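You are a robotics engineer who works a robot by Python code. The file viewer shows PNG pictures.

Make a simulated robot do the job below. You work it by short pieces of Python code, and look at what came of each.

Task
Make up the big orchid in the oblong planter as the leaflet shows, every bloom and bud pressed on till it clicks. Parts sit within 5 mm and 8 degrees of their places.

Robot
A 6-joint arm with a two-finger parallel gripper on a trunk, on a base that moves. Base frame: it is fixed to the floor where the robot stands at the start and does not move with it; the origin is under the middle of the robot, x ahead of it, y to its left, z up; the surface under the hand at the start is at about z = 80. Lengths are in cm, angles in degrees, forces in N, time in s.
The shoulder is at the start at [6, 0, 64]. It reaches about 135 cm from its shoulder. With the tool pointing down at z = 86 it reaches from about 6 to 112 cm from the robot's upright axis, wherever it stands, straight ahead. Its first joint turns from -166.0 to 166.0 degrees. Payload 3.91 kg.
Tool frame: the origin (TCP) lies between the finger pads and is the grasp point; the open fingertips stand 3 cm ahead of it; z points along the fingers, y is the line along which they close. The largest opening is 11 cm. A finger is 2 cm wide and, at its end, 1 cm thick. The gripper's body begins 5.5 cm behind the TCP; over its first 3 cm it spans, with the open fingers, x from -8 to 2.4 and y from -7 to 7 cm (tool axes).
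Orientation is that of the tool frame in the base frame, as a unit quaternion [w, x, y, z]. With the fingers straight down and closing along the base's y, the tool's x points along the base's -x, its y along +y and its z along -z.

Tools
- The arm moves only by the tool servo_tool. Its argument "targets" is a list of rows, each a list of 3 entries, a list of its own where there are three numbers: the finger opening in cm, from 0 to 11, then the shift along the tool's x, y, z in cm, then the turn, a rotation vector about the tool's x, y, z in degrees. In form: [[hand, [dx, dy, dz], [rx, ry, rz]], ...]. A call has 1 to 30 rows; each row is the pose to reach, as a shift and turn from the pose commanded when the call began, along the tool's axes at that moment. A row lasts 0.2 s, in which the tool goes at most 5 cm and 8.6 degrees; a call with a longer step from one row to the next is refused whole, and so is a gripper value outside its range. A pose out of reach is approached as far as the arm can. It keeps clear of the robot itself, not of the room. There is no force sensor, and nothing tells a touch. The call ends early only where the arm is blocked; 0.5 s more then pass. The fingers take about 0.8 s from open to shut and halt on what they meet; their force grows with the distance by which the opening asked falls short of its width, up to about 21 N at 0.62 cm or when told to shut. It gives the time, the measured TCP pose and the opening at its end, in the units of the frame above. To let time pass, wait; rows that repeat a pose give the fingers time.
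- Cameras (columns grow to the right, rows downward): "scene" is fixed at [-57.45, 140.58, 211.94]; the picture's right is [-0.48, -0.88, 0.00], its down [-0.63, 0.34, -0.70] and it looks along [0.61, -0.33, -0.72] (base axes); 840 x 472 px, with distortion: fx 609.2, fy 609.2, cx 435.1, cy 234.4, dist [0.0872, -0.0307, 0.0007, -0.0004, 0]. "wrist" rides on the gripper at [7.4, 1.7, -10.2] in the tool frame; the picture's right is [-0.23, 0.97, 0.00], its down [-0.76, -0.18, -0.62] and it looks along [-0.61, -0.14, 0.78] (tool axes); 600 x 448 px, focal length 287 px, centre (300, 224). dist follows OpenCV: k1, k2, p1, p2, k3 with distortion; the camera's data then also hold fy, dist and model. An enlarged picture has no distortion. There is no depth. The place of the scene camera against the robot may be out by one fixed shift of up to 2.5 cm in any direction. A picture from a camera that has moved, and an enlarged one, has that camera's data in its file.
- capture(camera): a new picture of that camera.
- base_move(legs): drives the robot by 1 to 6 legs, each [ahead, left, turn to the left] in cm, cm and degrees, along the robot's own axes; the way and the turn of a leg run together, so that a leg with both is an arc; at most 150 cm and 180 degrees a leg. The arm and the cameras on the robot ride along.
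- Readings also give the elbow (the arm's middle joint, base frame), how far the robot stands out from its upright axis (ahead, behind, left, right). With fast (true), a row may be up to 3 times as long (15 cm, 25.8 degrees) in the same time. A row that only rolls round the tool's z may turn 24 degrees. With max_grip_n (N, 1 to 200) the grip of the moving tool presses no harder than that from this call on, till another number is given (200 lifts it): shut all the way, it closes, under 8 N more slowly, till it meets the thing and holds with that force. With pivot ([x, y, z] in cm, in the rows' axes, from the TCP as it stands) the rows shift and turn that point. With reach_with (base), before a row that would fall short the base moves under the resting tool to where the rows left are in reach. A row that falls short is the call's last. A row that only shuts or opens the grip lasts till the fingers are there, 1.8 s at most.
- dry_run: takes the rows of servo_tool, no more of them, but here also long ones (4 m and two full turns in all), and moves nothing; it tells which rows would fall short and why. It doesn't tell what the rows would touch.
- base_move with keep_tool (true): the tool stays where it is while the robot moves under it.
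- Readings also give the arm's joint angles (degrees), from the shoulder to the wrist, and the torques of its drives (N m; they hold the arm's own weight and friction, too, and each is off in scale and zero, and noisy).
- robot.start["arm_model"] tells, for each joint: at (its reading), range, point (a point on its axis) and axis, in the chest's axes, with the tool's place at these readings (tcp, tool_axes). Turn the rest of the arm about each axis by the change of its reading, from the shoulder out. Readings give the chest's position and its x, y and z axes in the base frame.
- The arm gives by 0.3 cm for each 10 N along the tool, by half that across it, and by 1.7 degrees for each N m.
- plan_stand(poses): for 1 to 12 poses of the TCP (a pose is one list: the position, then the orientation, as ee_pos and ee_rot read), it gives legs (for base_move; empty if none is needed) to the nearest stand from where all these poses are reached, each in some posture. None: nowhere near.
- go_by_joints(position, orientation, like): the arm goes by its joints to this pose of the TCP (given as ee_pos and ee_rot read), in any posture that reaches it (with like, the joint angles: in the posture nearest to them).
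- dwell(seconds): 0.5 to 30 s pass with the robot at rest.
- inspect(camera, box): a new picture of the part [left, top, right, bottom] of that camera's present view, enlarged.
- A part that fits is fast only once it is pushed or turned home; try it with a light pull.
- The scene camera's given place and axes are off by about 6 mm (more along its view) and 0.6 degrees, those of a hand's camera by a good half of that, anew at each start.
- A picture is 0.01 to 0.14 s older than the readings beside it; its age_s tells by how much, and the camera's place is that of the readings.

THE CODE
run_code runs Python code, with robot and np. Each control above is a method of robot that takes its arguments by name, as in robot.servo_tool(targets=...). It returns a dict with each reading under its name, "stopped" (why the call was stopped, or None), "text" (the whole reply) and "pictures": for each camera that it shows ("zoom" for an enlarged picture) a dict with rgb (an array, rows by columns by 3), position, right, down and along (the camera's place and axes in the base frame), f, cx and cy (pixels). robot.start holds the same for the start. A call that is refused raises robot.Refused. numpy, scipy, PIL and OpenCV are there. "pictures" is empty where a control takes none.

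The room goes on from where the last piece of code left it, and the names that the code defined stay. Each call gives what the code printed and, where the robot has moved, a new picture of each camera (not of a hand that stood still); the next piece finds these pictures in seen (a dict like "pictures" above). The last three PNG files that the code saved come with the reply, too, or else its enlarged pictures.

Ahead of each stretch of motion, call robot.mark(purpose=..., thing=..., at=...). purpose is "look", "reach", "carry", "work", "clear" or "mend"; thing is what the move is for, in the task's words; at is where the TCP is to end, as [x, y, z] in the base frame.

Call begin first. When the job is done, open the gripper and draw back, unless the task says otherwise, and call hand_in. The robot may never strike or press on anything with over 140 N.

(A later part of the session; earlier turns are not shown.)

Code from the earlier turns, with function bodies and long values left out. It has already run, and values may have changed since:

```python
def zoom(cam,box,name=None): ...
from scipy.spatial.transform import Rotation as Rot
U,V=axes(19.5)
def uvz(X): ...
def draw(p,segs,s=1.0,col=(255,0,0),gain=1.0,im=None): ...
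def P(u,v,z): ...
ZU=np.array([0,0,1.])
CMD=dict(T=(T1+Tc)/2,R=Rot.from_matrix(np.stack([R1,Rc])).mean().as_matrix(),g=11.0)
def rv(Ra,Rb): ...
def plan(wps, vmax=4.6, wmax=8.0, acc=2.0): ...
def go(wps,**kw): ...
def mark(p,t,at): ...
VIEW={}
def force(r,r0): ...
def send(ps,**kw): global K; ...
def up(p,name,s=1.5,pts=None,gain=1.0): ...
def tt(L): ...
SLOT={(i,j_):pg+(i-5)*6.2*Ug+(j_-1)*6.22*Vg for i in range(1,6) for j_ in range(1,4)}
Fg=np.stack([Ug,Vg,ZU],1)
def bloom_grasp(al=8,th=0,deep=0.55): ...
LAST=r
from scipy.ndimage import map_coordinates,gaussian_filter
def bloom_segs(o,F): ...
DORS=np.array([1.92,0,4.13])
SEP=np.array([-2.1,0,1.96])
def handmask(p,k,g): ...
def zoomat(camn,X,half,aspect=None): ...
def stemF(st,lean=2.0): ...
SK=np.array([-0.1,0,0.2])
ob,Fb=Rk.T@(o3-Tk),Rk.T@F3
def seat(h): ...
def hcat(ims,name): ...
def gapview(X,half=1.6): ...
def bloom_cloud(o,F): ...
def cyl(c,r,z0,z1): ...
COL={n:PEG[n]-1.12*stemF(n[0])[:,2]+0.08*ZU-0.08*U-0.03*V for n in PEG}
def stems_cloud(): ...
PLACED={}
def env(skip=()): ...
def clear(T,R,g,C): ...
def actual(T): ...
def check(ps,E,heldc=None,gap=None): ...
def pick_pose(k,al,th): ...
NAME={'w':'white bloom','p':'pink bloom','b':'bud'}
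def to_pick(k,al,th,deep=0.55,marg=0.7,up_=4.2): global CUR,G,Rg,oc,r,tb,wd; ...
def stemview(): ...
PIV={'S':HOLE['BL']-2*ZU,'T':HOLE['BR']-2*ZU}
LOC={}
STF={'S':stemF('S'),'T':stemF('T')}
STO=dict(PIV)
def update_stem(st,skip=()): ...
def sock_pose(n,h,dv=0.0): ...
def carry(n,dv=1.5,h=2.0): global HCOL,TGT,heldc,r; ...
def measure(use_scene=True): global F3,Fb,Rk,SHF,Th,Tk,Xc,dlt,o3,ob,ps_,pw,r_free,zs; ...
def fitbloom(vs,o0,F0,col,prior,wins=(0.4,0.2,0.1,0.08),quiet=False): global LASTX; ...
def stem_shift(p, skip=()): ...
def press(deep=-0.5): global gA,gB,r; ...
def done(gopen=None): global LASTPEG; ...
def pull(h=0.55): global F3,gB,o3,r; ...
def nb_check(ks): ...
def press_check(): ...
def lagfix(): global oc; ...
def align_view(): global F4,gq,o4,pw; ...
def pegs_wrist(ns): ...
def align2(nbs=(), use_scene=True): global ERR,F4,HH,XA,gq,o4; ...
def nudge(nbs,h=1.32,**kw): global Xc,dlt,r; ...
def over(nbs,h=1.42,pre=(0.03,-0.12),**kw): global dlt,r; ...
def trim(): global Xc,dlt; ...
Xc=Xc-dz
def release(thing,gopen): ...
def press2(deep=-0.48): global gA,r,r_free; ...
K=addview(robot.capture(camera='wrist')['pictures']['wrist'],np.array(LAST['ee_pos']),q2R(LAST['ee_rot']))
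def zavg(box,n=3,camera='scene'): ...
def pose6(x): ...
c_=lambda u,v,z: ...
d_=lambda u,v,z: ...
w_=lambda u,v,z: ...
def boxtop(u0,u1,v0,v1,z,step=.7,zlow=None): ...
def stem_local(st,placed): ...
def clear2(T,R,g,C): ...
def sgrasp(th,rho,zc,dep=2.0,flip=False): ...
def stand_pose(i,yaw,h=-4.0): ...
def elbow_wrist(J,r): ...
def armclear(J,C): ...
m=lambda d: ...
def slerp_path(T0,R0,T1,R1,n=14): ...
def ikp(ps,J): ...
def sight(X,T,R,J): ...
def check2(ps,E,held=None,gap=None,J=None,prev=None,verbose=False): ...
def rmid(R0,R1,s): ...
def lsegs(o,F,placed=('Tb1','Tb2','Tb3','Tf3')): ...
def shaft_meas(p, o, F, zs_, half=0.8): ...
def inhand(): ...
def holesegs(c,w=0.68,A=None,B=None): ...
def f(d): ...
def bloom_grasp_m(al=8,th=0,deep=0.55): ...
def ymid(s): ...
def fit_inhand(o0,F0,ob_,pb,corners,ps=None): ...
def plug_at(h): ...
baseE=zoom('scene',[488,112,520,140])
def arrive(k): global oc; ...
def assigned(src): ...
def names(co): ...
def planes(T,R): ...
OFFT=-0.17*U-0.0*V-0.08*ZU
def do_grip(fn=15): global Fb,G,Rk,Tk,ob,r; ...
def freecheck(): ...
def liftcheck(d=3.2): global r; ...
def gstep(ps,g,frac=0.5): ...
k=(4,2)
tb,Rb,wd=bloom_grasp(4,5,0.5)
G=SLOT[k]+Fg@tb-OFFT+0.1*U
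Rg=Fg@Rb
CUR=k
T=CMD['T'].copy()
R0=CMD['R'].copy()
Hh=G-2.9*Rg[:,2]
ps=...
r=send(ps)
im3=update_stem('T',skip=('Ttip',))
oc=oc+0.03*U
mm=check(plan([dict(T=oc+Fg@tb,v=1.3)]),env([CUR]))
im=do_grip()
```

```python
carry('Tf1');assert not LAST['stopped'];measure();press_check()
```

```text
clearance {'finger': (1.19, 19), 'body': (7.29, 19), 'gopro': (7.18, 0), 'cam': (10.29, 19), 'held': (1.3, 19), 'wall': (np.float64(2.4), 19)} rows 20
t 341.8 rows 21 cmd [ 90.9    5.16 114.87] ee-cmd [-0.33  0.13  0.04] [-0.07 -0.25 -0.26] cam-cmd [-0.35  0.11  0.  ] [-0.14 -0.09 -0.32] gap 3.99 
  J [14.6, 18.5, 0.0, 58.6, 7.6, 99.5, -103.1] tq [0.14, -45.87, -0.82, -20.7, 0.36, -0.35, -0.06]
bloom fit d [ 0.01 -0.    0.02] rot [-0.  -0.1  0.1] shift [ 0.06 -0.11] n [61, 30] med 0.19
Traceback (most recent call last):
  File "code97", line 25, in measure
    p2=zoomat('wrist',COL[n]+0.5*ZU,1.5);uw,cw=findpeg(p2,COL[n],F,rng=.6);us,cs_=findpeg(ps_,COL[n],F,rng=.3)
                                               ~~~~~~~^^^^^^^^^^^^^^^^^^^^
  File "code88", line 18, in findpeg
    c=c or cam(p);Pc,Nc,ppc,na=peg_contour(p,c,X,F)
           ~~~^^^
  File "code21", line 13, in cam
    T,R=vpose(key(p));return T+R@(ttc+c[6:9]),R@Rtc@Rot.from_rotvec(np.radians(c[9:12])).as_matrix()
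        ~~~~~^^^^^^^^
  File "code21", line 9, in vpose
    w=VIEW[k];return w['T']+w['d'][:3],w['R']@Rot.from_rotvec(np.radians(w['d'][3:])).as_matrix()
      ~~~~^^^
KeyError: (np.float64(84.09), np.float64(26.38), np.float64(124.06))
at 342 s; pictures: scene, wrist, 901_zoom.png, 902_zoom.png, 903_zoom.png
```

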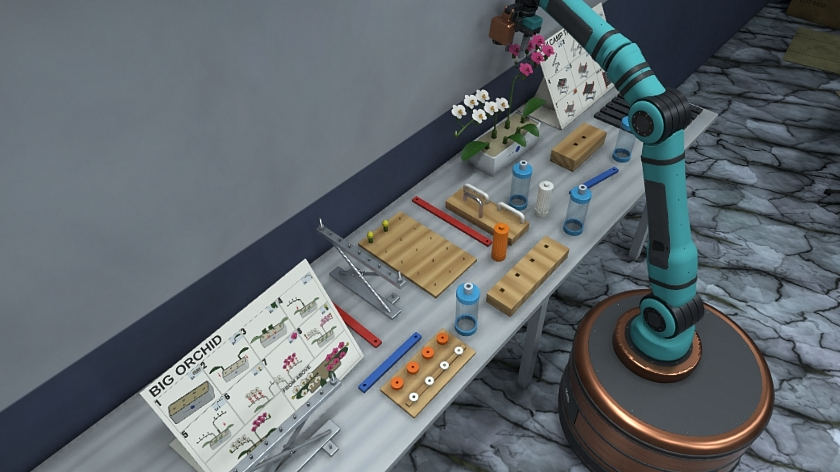

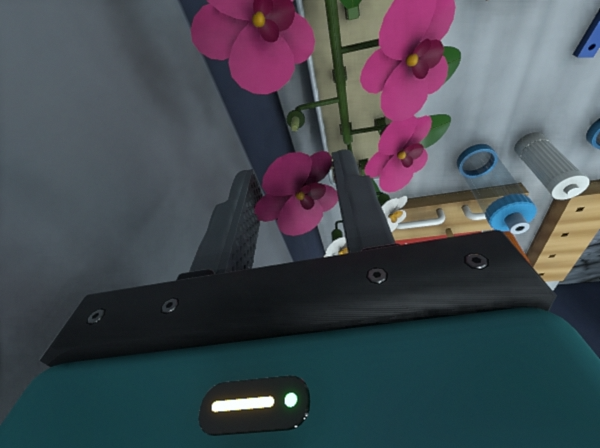

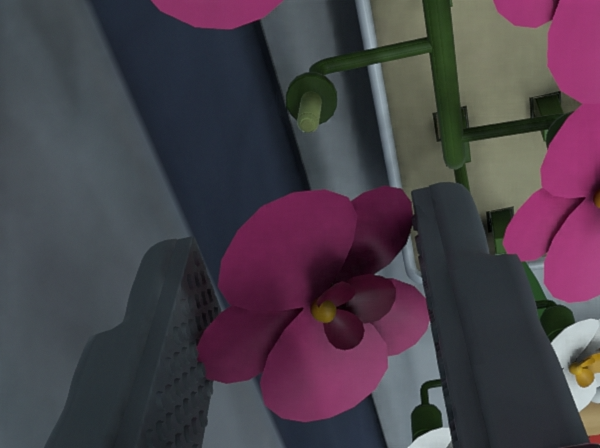

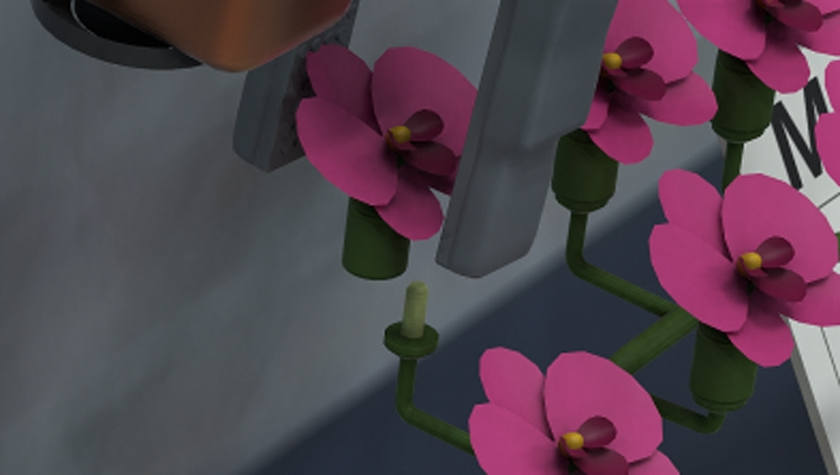

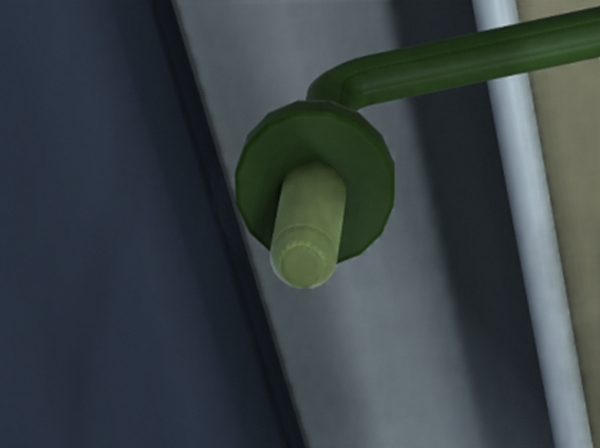

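```python
import time
def vpose(k):
    if k not in VIEW:
        assert np.linalg.norm(np.array(k)-np.array(K))<0.8,(k,K);VIEW[k]=VIEW[K]
    w=VIEW[k];return w['T']+w['d'][:3],w['R']@Rot.from_rotvec(np.radians(w['d'][3:])).as_matrix()
a=zavg([440,25,600,175],2);t0=robot.capture(camera='scene')['text'];time.sleep(2.0);b=zavg([440,25,600,175],2)
d=np.abs(gaussian_filter(a['rgb']/a['rgb'].mean()-b['rgb']/b['rgb'].mean(),(1,1,0))).sum(2);print(d.max().round(2),t0[:80])
hcat([up(b,None,1.1,gain=1.3),up(dict(rgb=np.repeat(d[...,None]*400,3,2)),None,1.1)],'a.png')
update_stem('S');
```

```text
0.15 taken
stem S pitch/roll/yaw [-0.  -1.5 -0. ] shift [-0.   -0.01  0.03] {'Stip': 0.02}
at 347 s; pictures: a.png
```

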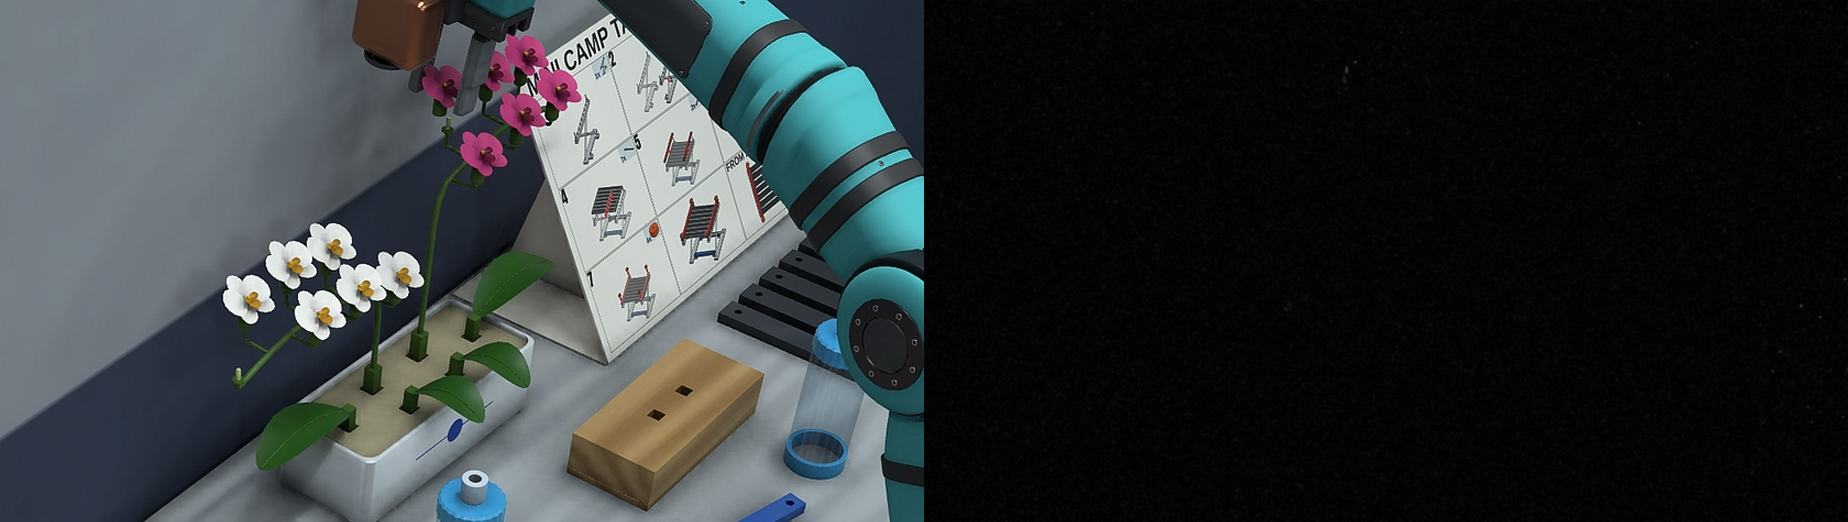

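```python
measure();press_check()
```

```text
bloom fit d [ 0.    0.   -0.01] rot [ 0.1 -0.   0. ] shift [ 0.06 -0.13] n [61, 30] med 0.22
peg model [ 90.79   4.15 108.35] stereo [ 90.75   4.24 108.21] [0.0, 0.02] wrist+height [ 90.73   4.21 108.26] scene peg off [0.7 2. ]
move [-0.01 -1.64 -2.33] misalign [ 0.2 -0.1  0.4]
clearance {'finger': (0.55, 5), 'body': (4.77, 5), 'gopro': (7.13, 5), 'cam': (8.16, 5), 'wall': (np.float64(2.4), 0)} rows 6
at 350 s; pictures: a.png
```

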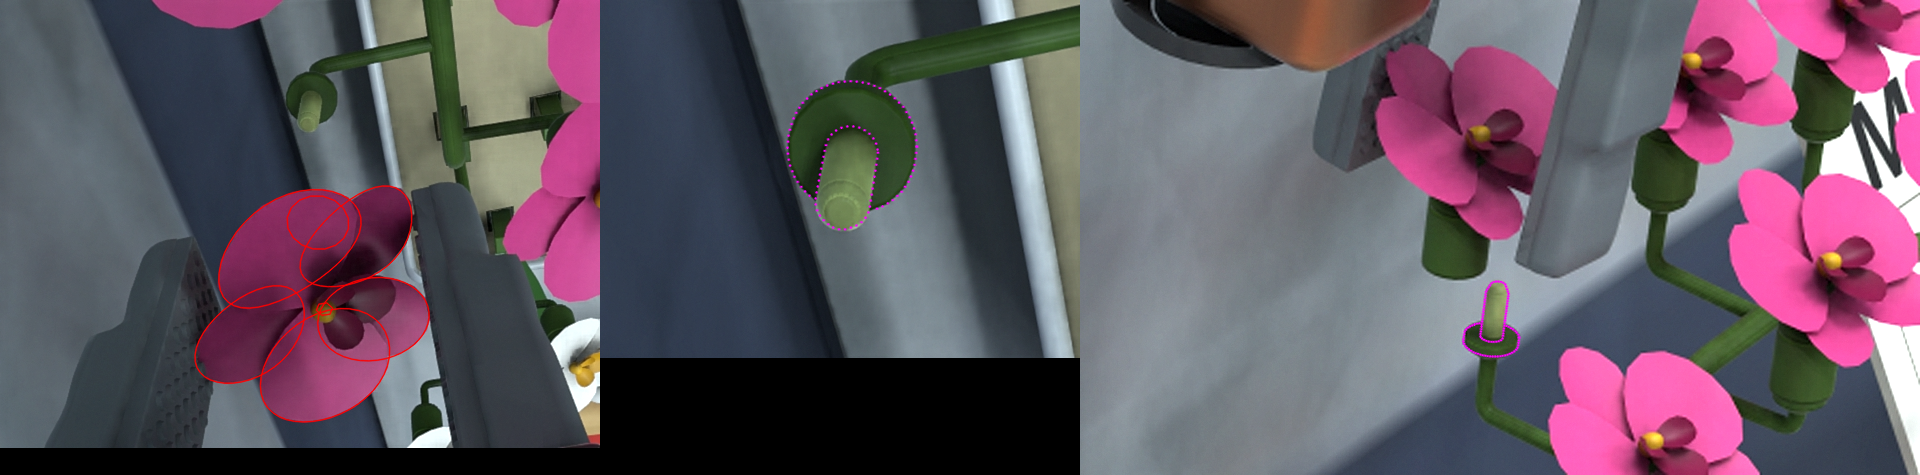

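```python
over([],pre=(0.02,-0.10))
```

```text
bloom fit d [-0.01 -0.02  0.02] rot [ 0.1 -0.2 -0.2] shift [ 0.09 -0.1 ] n [61, 30] med 0.13
stereo [ 0.1  -0.21 -0.01] h 1.39 [0.0, 0.01]
wrist+height [ 0.11 -0.17 -0.01] h 1.32 
neighbours [ 0.16 -0.23 -0.01] h 1.4
at 352 s; pictures: scene, wrist, a.png
```

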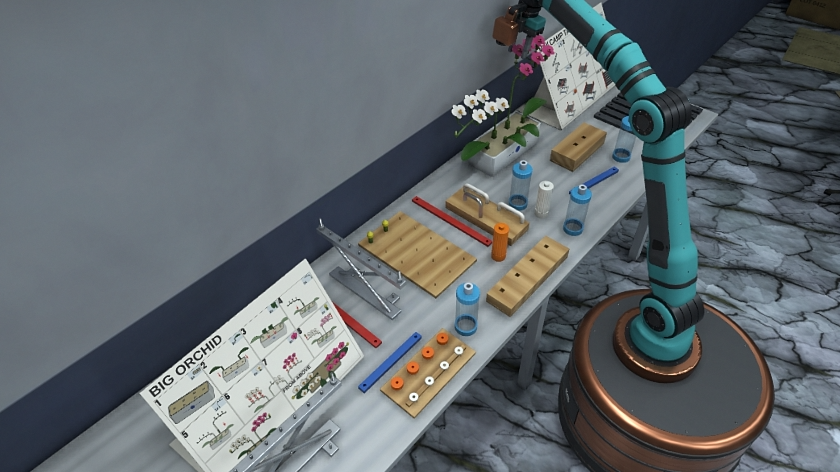

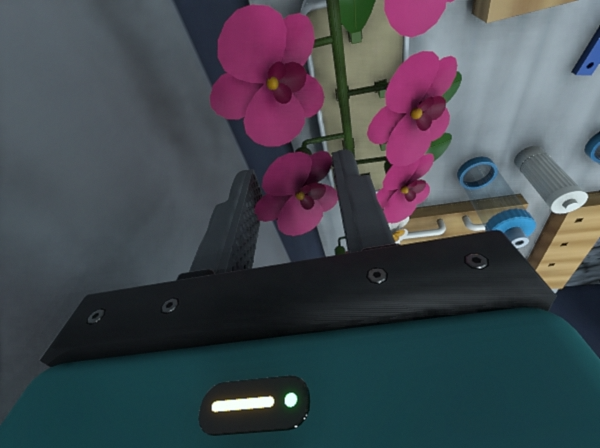

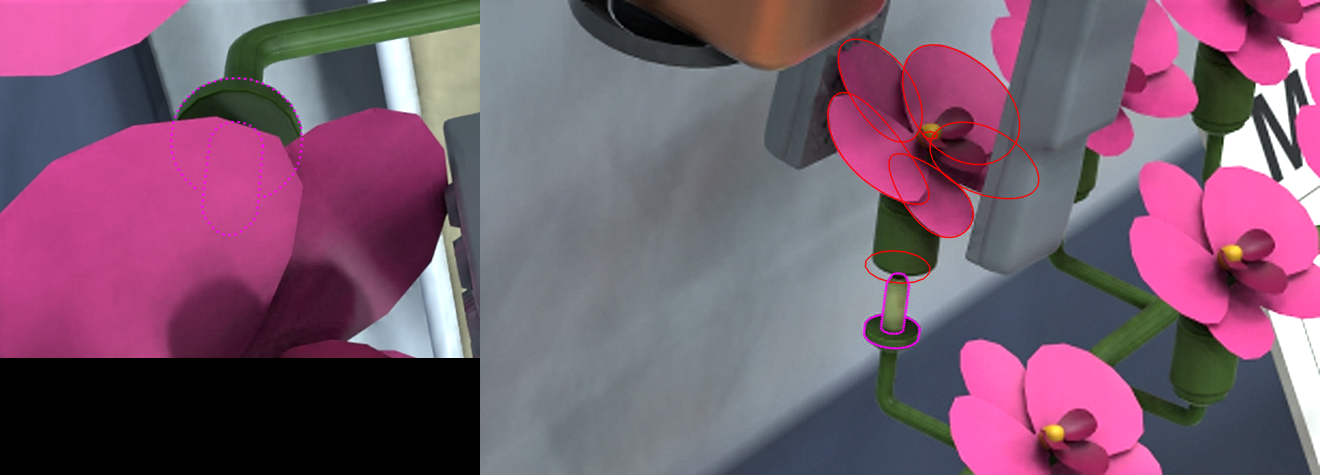

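```python
nudge([],h=1.36)
```

```text
bloom fit d [-0.   -0.01  0.01] rot [ 0.2 -0.3 -0.1] shift [ 0.04 -0.08] n [61, 30] med 0.23
stereo [-0.05  0.   -0.  ] h 1.33 [0.0, 0.01]
wrist+height [-0.03  0.07  0.  ] h 1.22 
neighbours [-0.03 -0.13 -0.  ] h 1.3
at 355 s; pictures: scene, wrist, a.png
```

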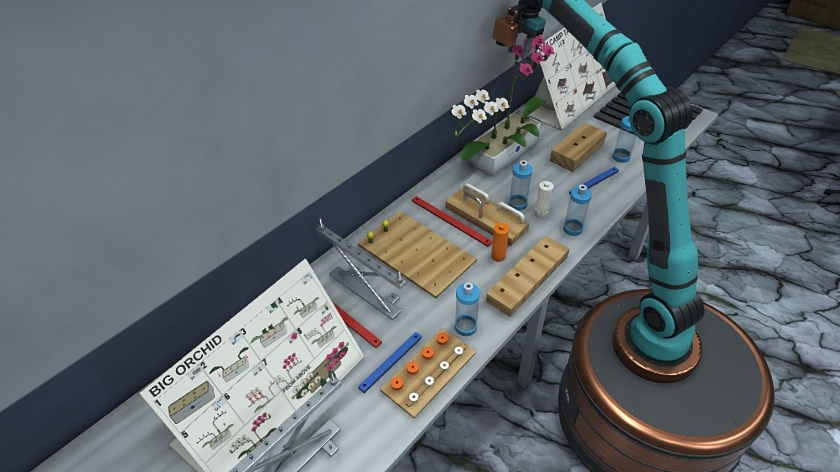

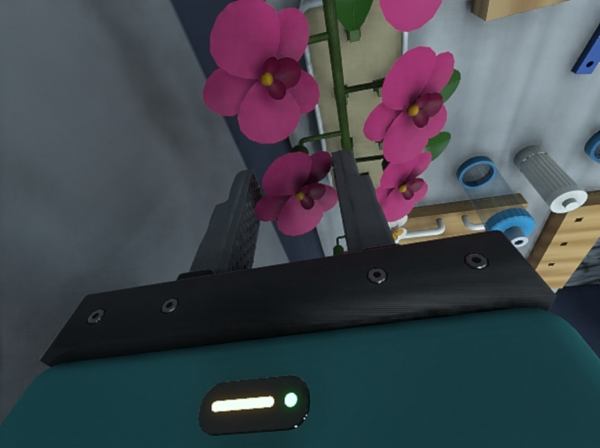

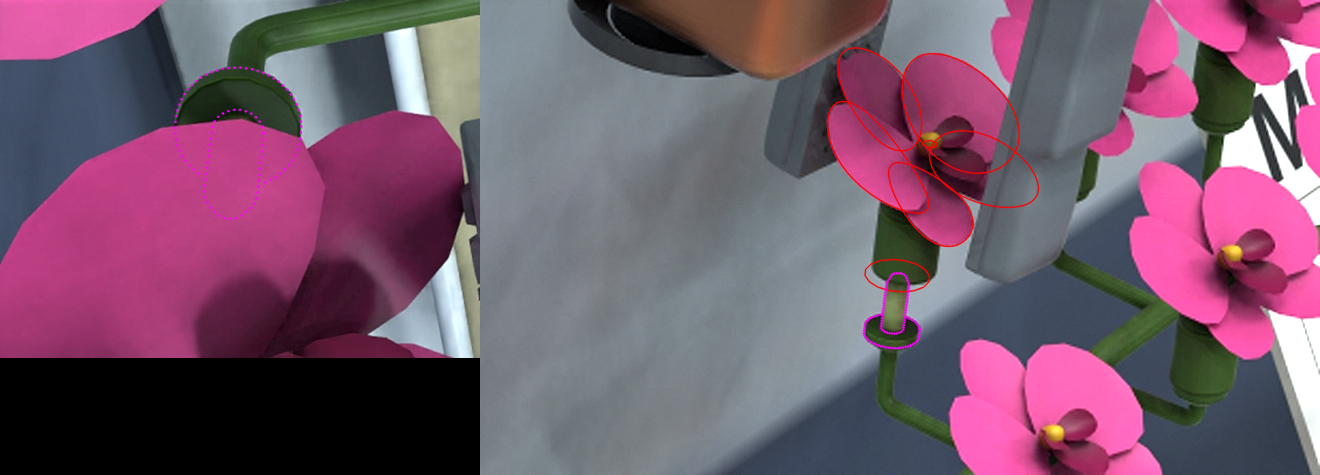

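```python
ERR=ERR*0.6;trim()
if press2(-0.46): pull(0.42)
baseF=zoom('scene',[488,112,520,140]);hcat([up(baseE,None,0.8,gain=1.3),up(baseF,None,0.8,gain=1.3)],'a.png')
```

```text
engaged [0.2 1.2 0.4] [-0.26 -0.08 -0.22]
pressed [-2.5 -2.8 10.7] give 0.66
pull [ 0.5  0.2 -0.4]
pegs moved [('Ttip', [-0.18, -0.05])]
bloom fit d [ 0.01  0.01 -0.  ] rot [ 0.4 -0.2  0.2] shift [] n [61] med 0.32
bloom vs stem [ 0.6 -0.3  0.6] foot moved [-0.06  0.15  0.28]
at 360 s; pictures: scene, wrist, b.png, a.png
```

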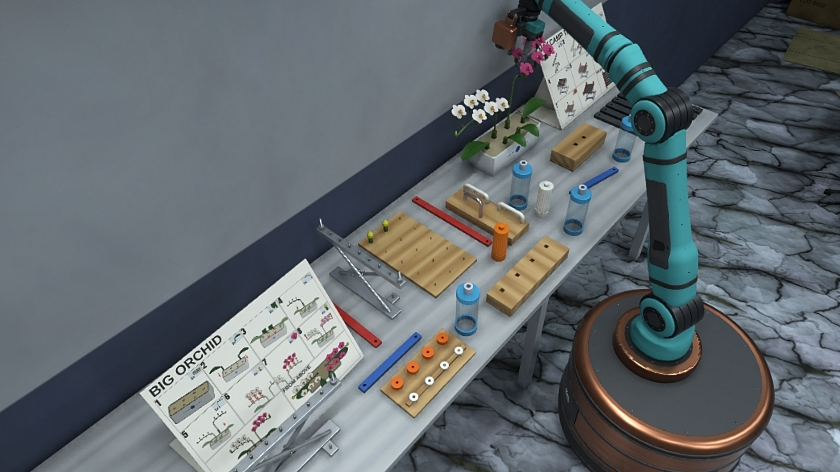

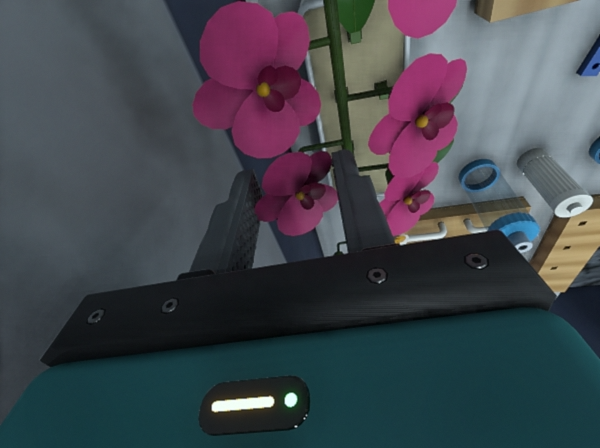

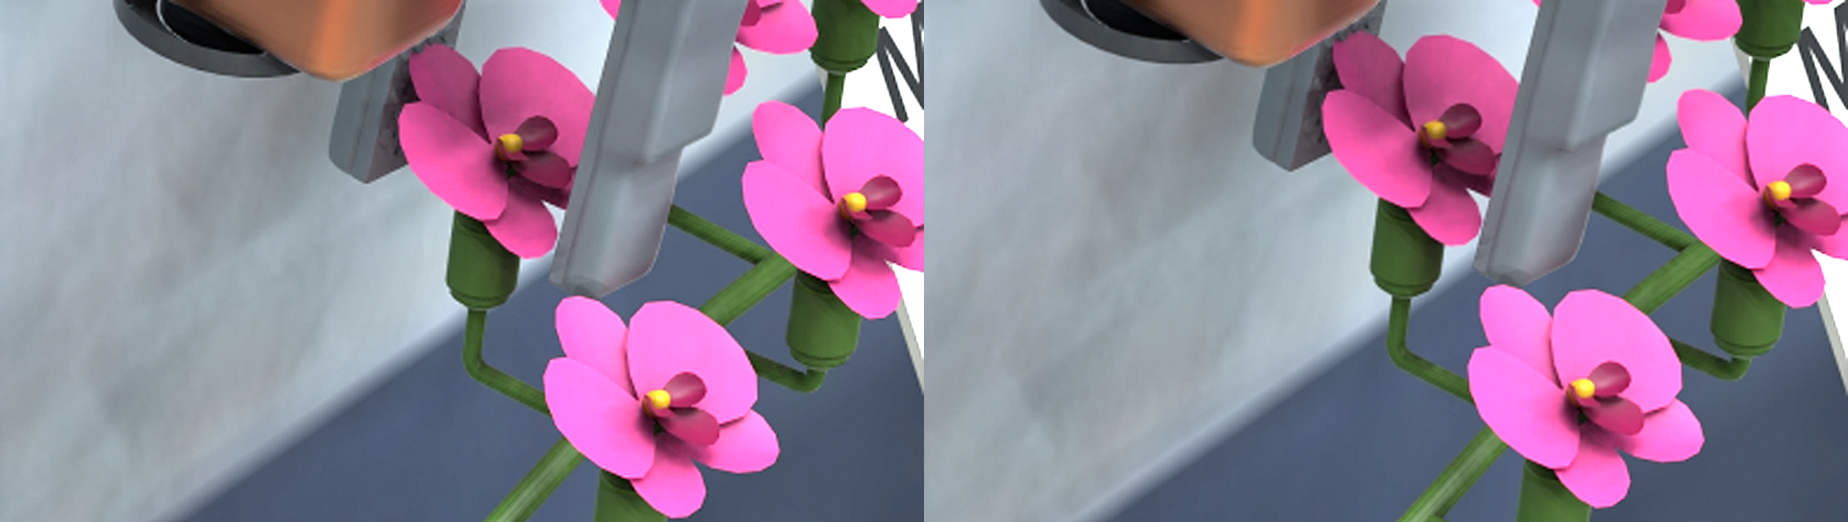

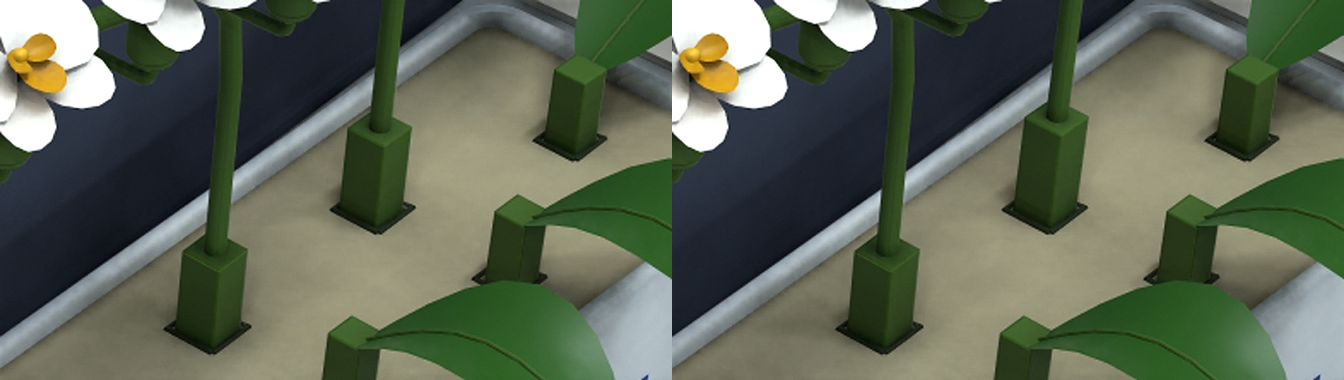

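```python
E=env()
for g in(4.8,5.0,5.2): print(g,[clear(actual(seat(-0.1)+0.08*U-CMD['R'][:,2]*d),CMD['R'],g,E)['finger'] for d in(0,.5,1,1.5,2,3)])
done(5.0);_=freecheck()
```

```text
4.8 [0.28, 0.37, 0.66, 0.66, 0.66, 0.66]
5.0 [0.18, 0.3, 0.6, 0.6, 0.6, 0.61]
5.2 [0.08, 0.24, 0.5, 0.5, 0.5, 0.51]
upright shift 0.08
bloom fit d [ 0.5  -0.03 -0.14] rot [0.4 0.9 0.6] shift [] n [73] med 0.32
gap 5.02 room to pads: front 0.9 back -0.09
at 361 s; pictures: scene, wrist, a.png
```

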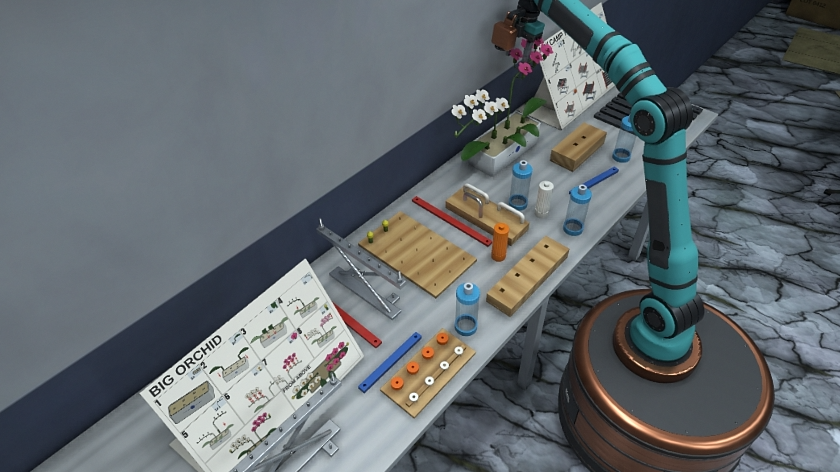

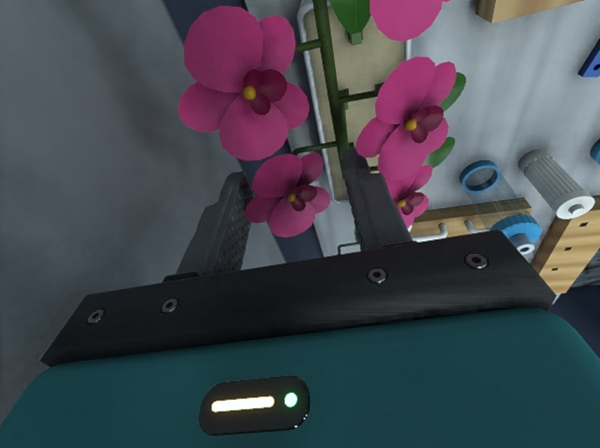

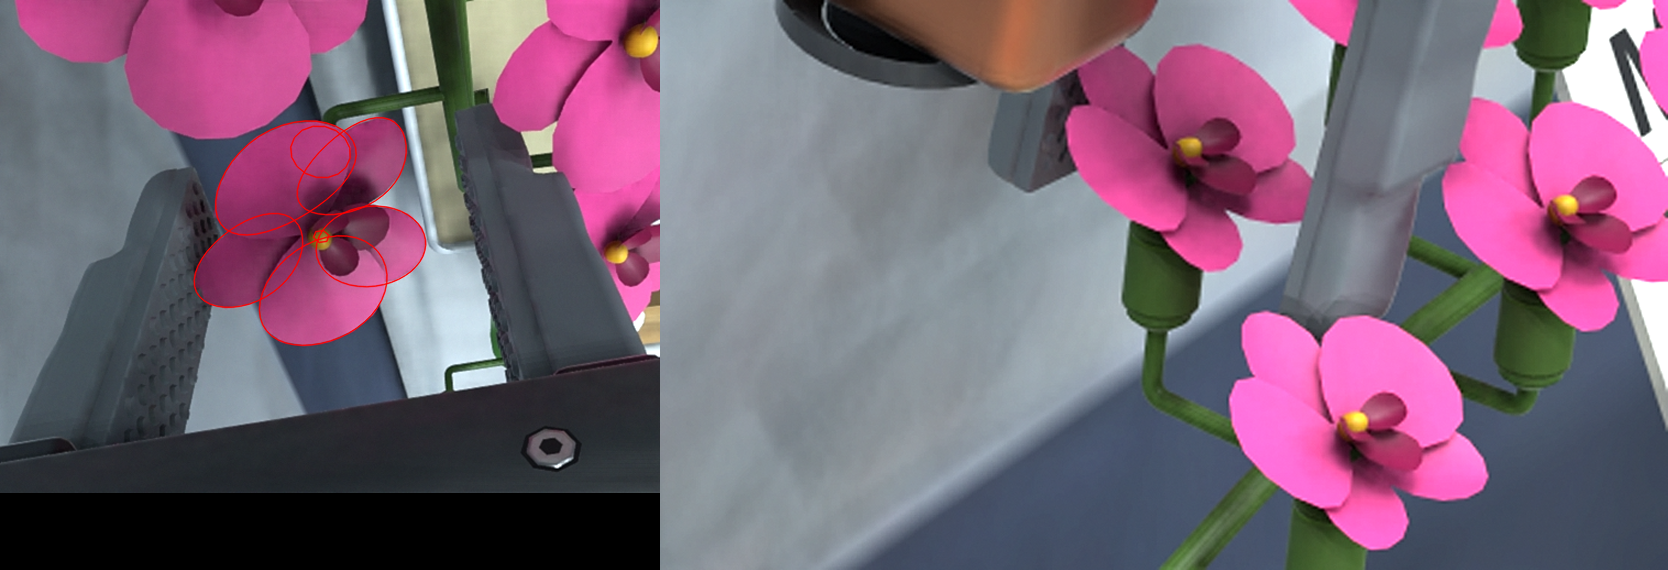

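```python
n='Tf1';p=zoomat('wrist',PLACED[n][0]+3*ZU,4.6);o1,F1=fitbloom([(p,handmask(p,K,5.02),1e-3)],*PLACED[n],'p',[.6,.5,.2,2,2,2])
ims=[];Tk,Rk=vpose(K)
for q in('Tb2','Tb1'):
    p=zoomat('wrist',PLACED[q][0]+3*ZU+.5*U,3.6);oq,Fq=fitbloom([(p,handmask(p,K,5.02),1e-3)],PLACED[q][0]+(o1-PLACED[n][0]),F1,'p',[.3,.3,.15,1,1,1])
    C=bloom_cloud(oq,Fq);print(q,[clear(Tk+d*U,Rk,5.02,C)['finger'] for d in(0,.2,.4,.6)]);ims.append(draw(p,bloom_segs(oq,Fq),1.0,gain=1.3))
hcat(ims,'a.png');print(planes(Tk+1.0*U,Rk))
```

```text
bloom fit d [ 0.49 -0.04 -0.13] rot [0.3 1.  0.6] shift [] n [73] med 0.38
bloom fit d [-0.07  0.06  0.06] rot [-0.4  0.4 -0.5] shift [] n [63] med 0.21
Tb2 [-0.04, 0.02, 0.21, 0.4]
bloom fit d [-0.15  0.11  0.06] rot [-0.1 -0.4 -0.7] shift [] n [37] med 0.36
Tb1 [0.63, 0.8, 0.98, 1.17]
{'wall': np.float64(1.4), 'table': np.float64(37.1)}
at 361 s; pictures: a.png
```

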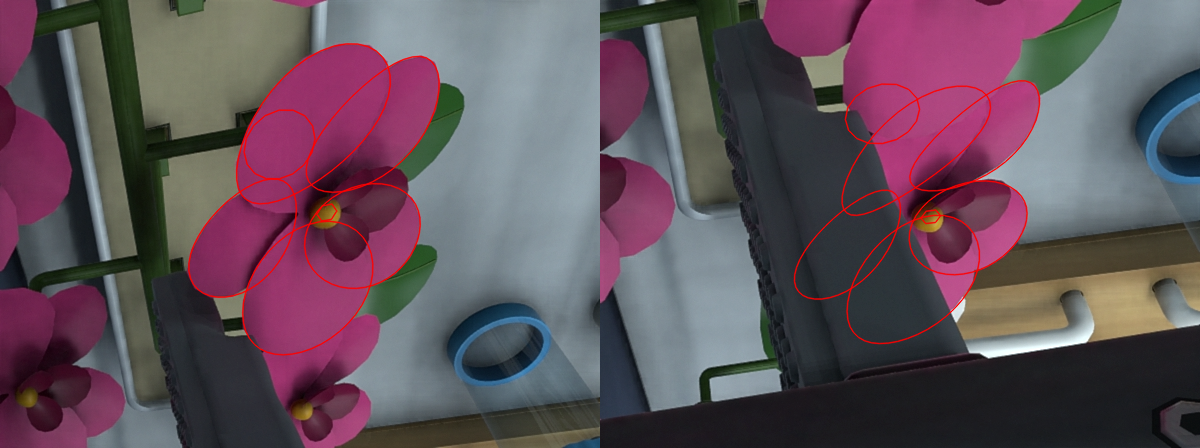

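```python
mark('mend',NAME['p'],CMD['T']+0.55*U)
T=CMD['T'].copy();r0=LAST
r=send([(T+0.2*U+.04*ZU,CMD['R'],5.0),(T+0.45*U+.08*ZU,CMD['R'],5.9),(T+0.55*U+.1*ZU,CMD['R'],5.9)]);print(force(r,r0)[0])
_=freecheck();baseF=zoom('scene',[488,112,520,140]);hcat([up(baseE,None,0.8,gain=1.3),up(baseF,None,0.8,gain=1.3)],'b.png')
```

```text
t 361.8 rows 3 cmd [ 91.47   3.69 112.49] ee-cmd [-0.35  0.01  0.  ] [-0.26 -0.12 -0.25] cam-cmd [-0.43 -0.11 -0.08] [-0.49 -0.17 -0.19] gap 5.93 
  J [15.6, 19.0, 0.0, 60.5, 7.5, 97.7, -104.4] tq [-0.16, -44.82, -1.11, -20.09, 0.41, -0.49, -0.11]
[-3.   0.6 -3.3]
bloom fit d [-0.08  0.27  0.06] rot [-2.6  0.8 -0.2] shift [] n [23] med 0.94
gap 5.93 room to pads: front 0.4 back 1.34
at 362 s; pictures: scene, wrist, a.png, b.png
```

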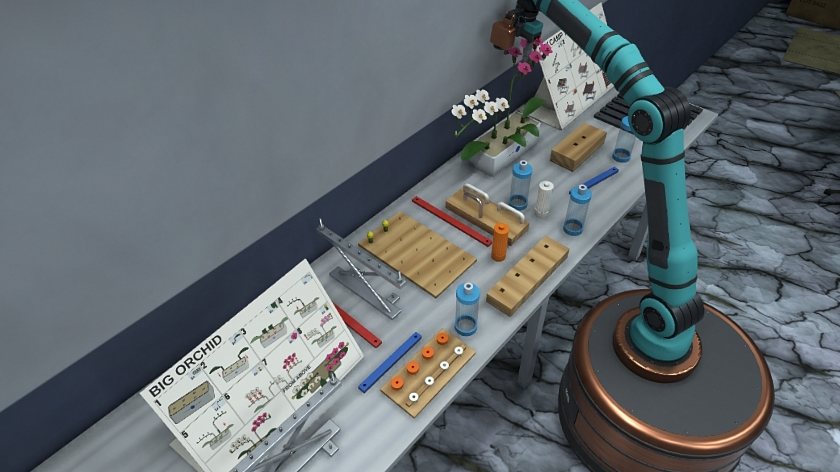

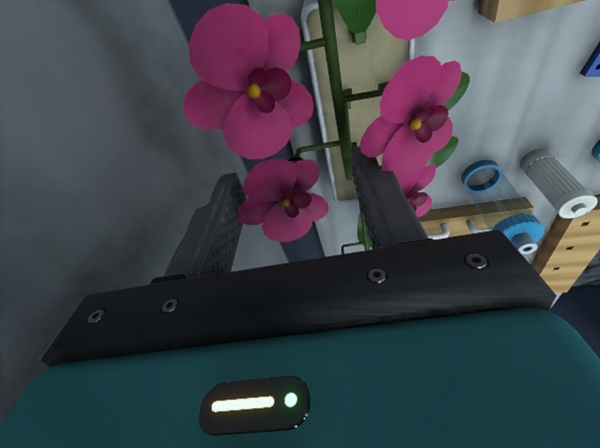

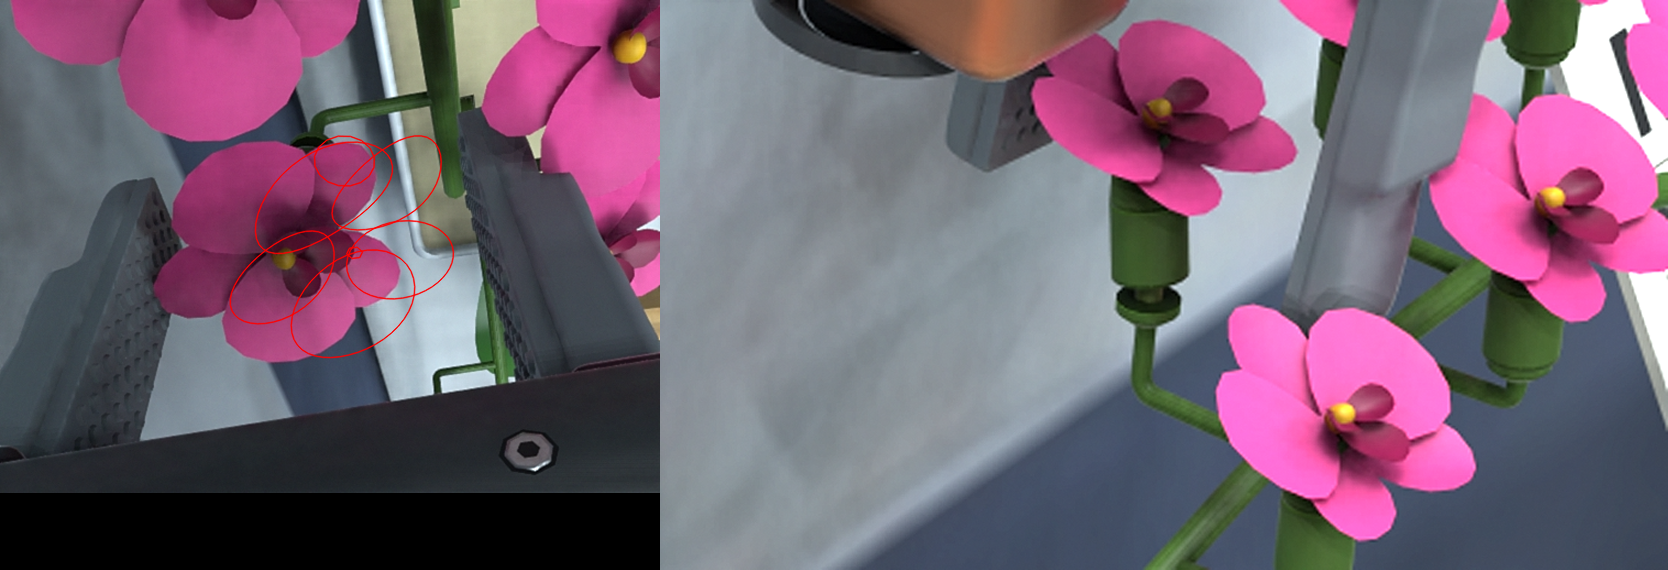

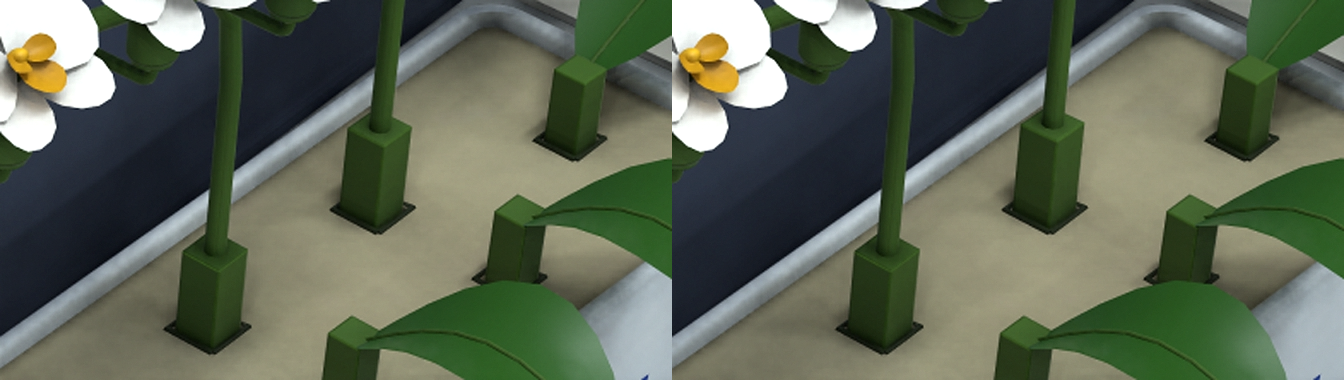

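```python
Tk,Rk=vpose(K);g=LAST['finger_gap']
tip_before=ob+Fb@DORS;print('tip in tool frame while gripped',tip_before.round(2),'sepals',(ob+Fb@SEP).round(2))
tipw=Tk+Rk@np.array([tip_before[0],-g/2-0.09,tip_before[2]])
Fi=STF['T']@Rot.from_euler('y',11,degrees=True).as_matrix();oi=tipw-Fi@DORS
pw=zoomat('wrist',oi+3*ZU,4.0);pq=zoomat('scene',oi+2*ZU,4.0)
o5,F5=fitbloom([(pw,handmask(pw,K,g),1e-3),(pq,handmask(pq,K,g),0.2)],oi,Fi,'p',[.4,.4,.4,8,8,8])
print('tilt vs nominal stem',rv(stemF('T'),F5).round(1),'tip in tool',(Rk.T@(o5+F5@DORS-Tk)).round(2),'half gap',g/2)
C=(bloom_cloud(o5,F5)[:,:3]-Tk)@Rk;print('deepest',C[C[:,1].argmin()].round(2),'front most',C[C[:,1].argmax()].round(2))
nom=PIV['T']+stemF('T')@LOC['Tf1'];print('foot - nominal collar',uvz(o5+F5@SK-nom))
pt=zoomat('wrist',o5+F5@DORS,0.9)
hcat([draw(pw,bloom_segs(o5,F5),1.0,gain=1.4),up(pt,None,1.0,gain=1.8),draw(pq,bloom_segs(o5,F5),0.9,gain=1.5)],'a.png')
sv={k:(v.copy() if hasattr(v,'copy') else v) for k,v in dict(STO=STO['T'],STF=STF['T']).items()}
keep=PLACED.pop('Tf1');im=update_stem('T',skip=('Ttip','Tf1'));PLACED['Tf1']=keep;hcat([im],'b.png')
```

```text
tip in tool frame while gripped [-0.39 -2.16  0.65] sepals [-0.24  2.02  2.5 ]
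bloom fit d [-0.01 -0.07 -0.02] rot [1.9 0.1 2.8] shift [ 0.01 -0.17] n [72, 54] med 0.23
tilt vs nominal stem [ 2.  10.9  2.6] tip in tool [-0.38 -3.04  0.67] half gap 2.965
deepest [-0.38 -3.03  0.67] front most [-1.38  1.45  1.73]
foot - nominal collar [0.56 0.11 0.3 ]
stem T pitch/roll/yaw [ 0.3  1.7 -0.4] shift [-0.01 -0.   -0.01] {}
at 362 s; pictures: a.png, b.png
```

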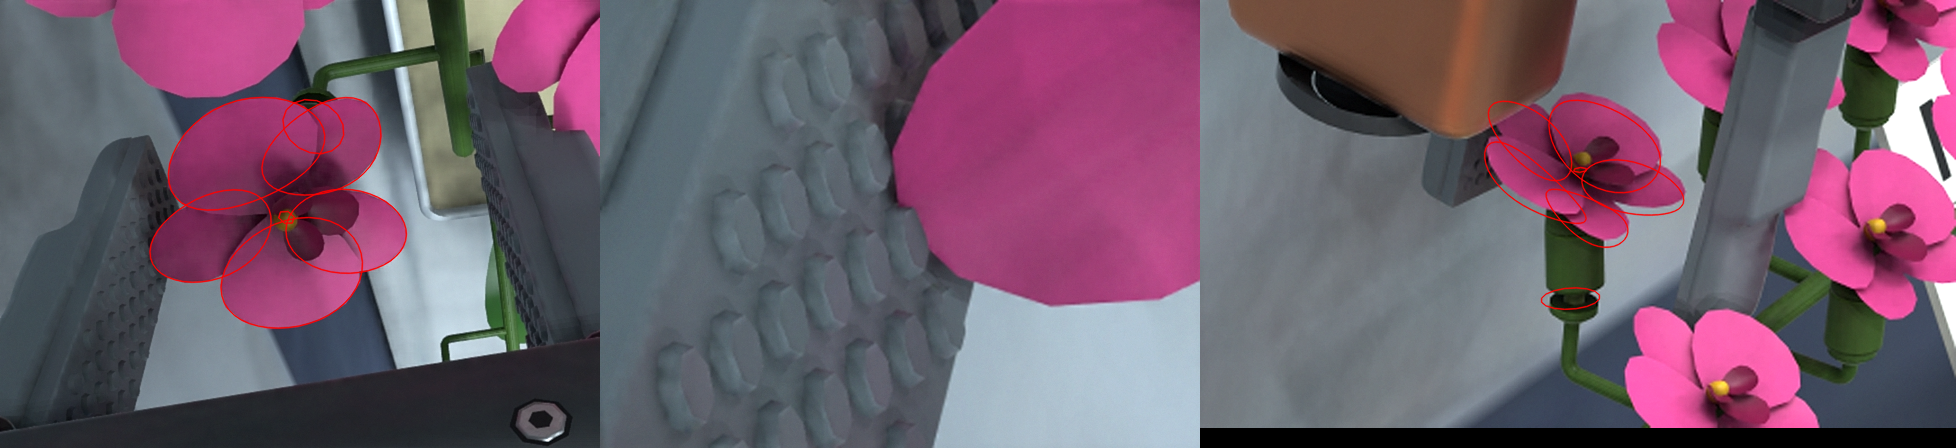

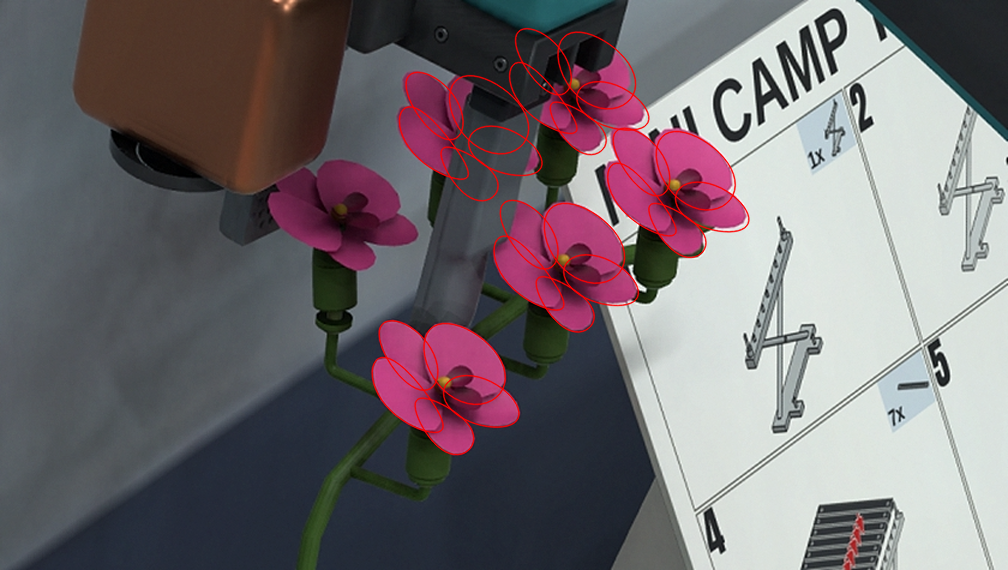

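```python
STO['T'],STF['T']=sv['STO'],sv['STF']
for q in COL:
    if q[0]=='T':
        COL[q]=STO['T']+STF['T']@LOC[q]
        if q in PLACED: PLACED[q]=(COL[q]-STF['T']@SK,STF['T'])
T=CMD['T'].copy();r0=LAST;mark('mend',NAME['p'],T-1.2*U)
r=send([(T-d*U,CMD['R'],4.65) for d in(0.15,0.45,0.8,1.05,1.2)]);print(force(r,r0)[0])
def look_bloom(tilt):
    global o5,F5
    Tk,Rk=vpose(K);g=LAST['finger_gap'];tipw=Tk+Rk@np.array([-0.38,-g/2-0.07,0.66]);best=None
    pw=zoomat('wrist',tipw-2*U-1*ZU,4.0);pq=zoomat('scene',tipw-2*U-2.5*ZU,4.0)
    for tl in tilt:
        Fi=stemF('T')@Rot.from_euler('y',tl,degrees=True).as_matrix();oi=tipw-Fi@DORS
        o5,F5=fitbloom([(pw,handmask(pw,K,g),1e-3),(pq,handmask(pq,K,g),0.2)],oi,Fi,'p',[.4,.4,.4,8,8,8])
        X=(bloom_cloud(o5,F5)[:,:3]-Tk)@Rk
        print(' tilt',rv(stemF('T'),F5).round(1),'tip',(Rk.T@(o5+F5@DORS-Tk)).round(2),'room front',round(g/2-X[:,1].max(),2),'back',round(g/2+X[:,1].min(),2),'foot',uvz(o5+F5@SK-nom))
    hcat([draw(pw,bloom_segs(o5,F5),1.0,gain=1.4),up(gapview(nom+1*ZU),None,1.4,gain=1.9)],'a.png')
look_bloom([8,2])
```

```text
t 363.1 rows 5 cmd [ 90.27   3.69 112.49] ee-cmd [-0.3  -0.06  0.09] [ 0.14 -0.14 -0.44] cam-cmd [-0.12 -0.08  0.12] [ 0.24 -0.11 -0.31] gap 4.7 
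  J [15.9, 17.5, 0.0, 62.4, 7.7, 96.6, -104.7] tq [-0.09, -41.38, -1.04, -17.21, 0.33, 0.14, -0.13]
[ 3.8 -0.8  4.9]
bloom fit d [ 0.17 -0.07 -0.23] rot [-0.2 -8.3  1.7] shift [-0.06 -0.1 ] n [74, 45] med 0.07
 tilt [-0.  -0.3  1.7] tip [-0.37 -2.41  0.62] room front 0.55 back -0.05 foot [-0.35  0.01  0.  ]
bloom fit d [ 0.03 -0.07 -0.03] rot [-0.1 -2.3  1.7] shift [-0.06 -0.1 ] n [74, 45] med 0.07
 tilt [-0.  -0.3  1.7] tip [-0.37 -2.41  0.62] room front 0.55 back -0.05 foot [-0.35  0.01  0.  ]
at 363 s; pictures: scene, wrist, a.png
```

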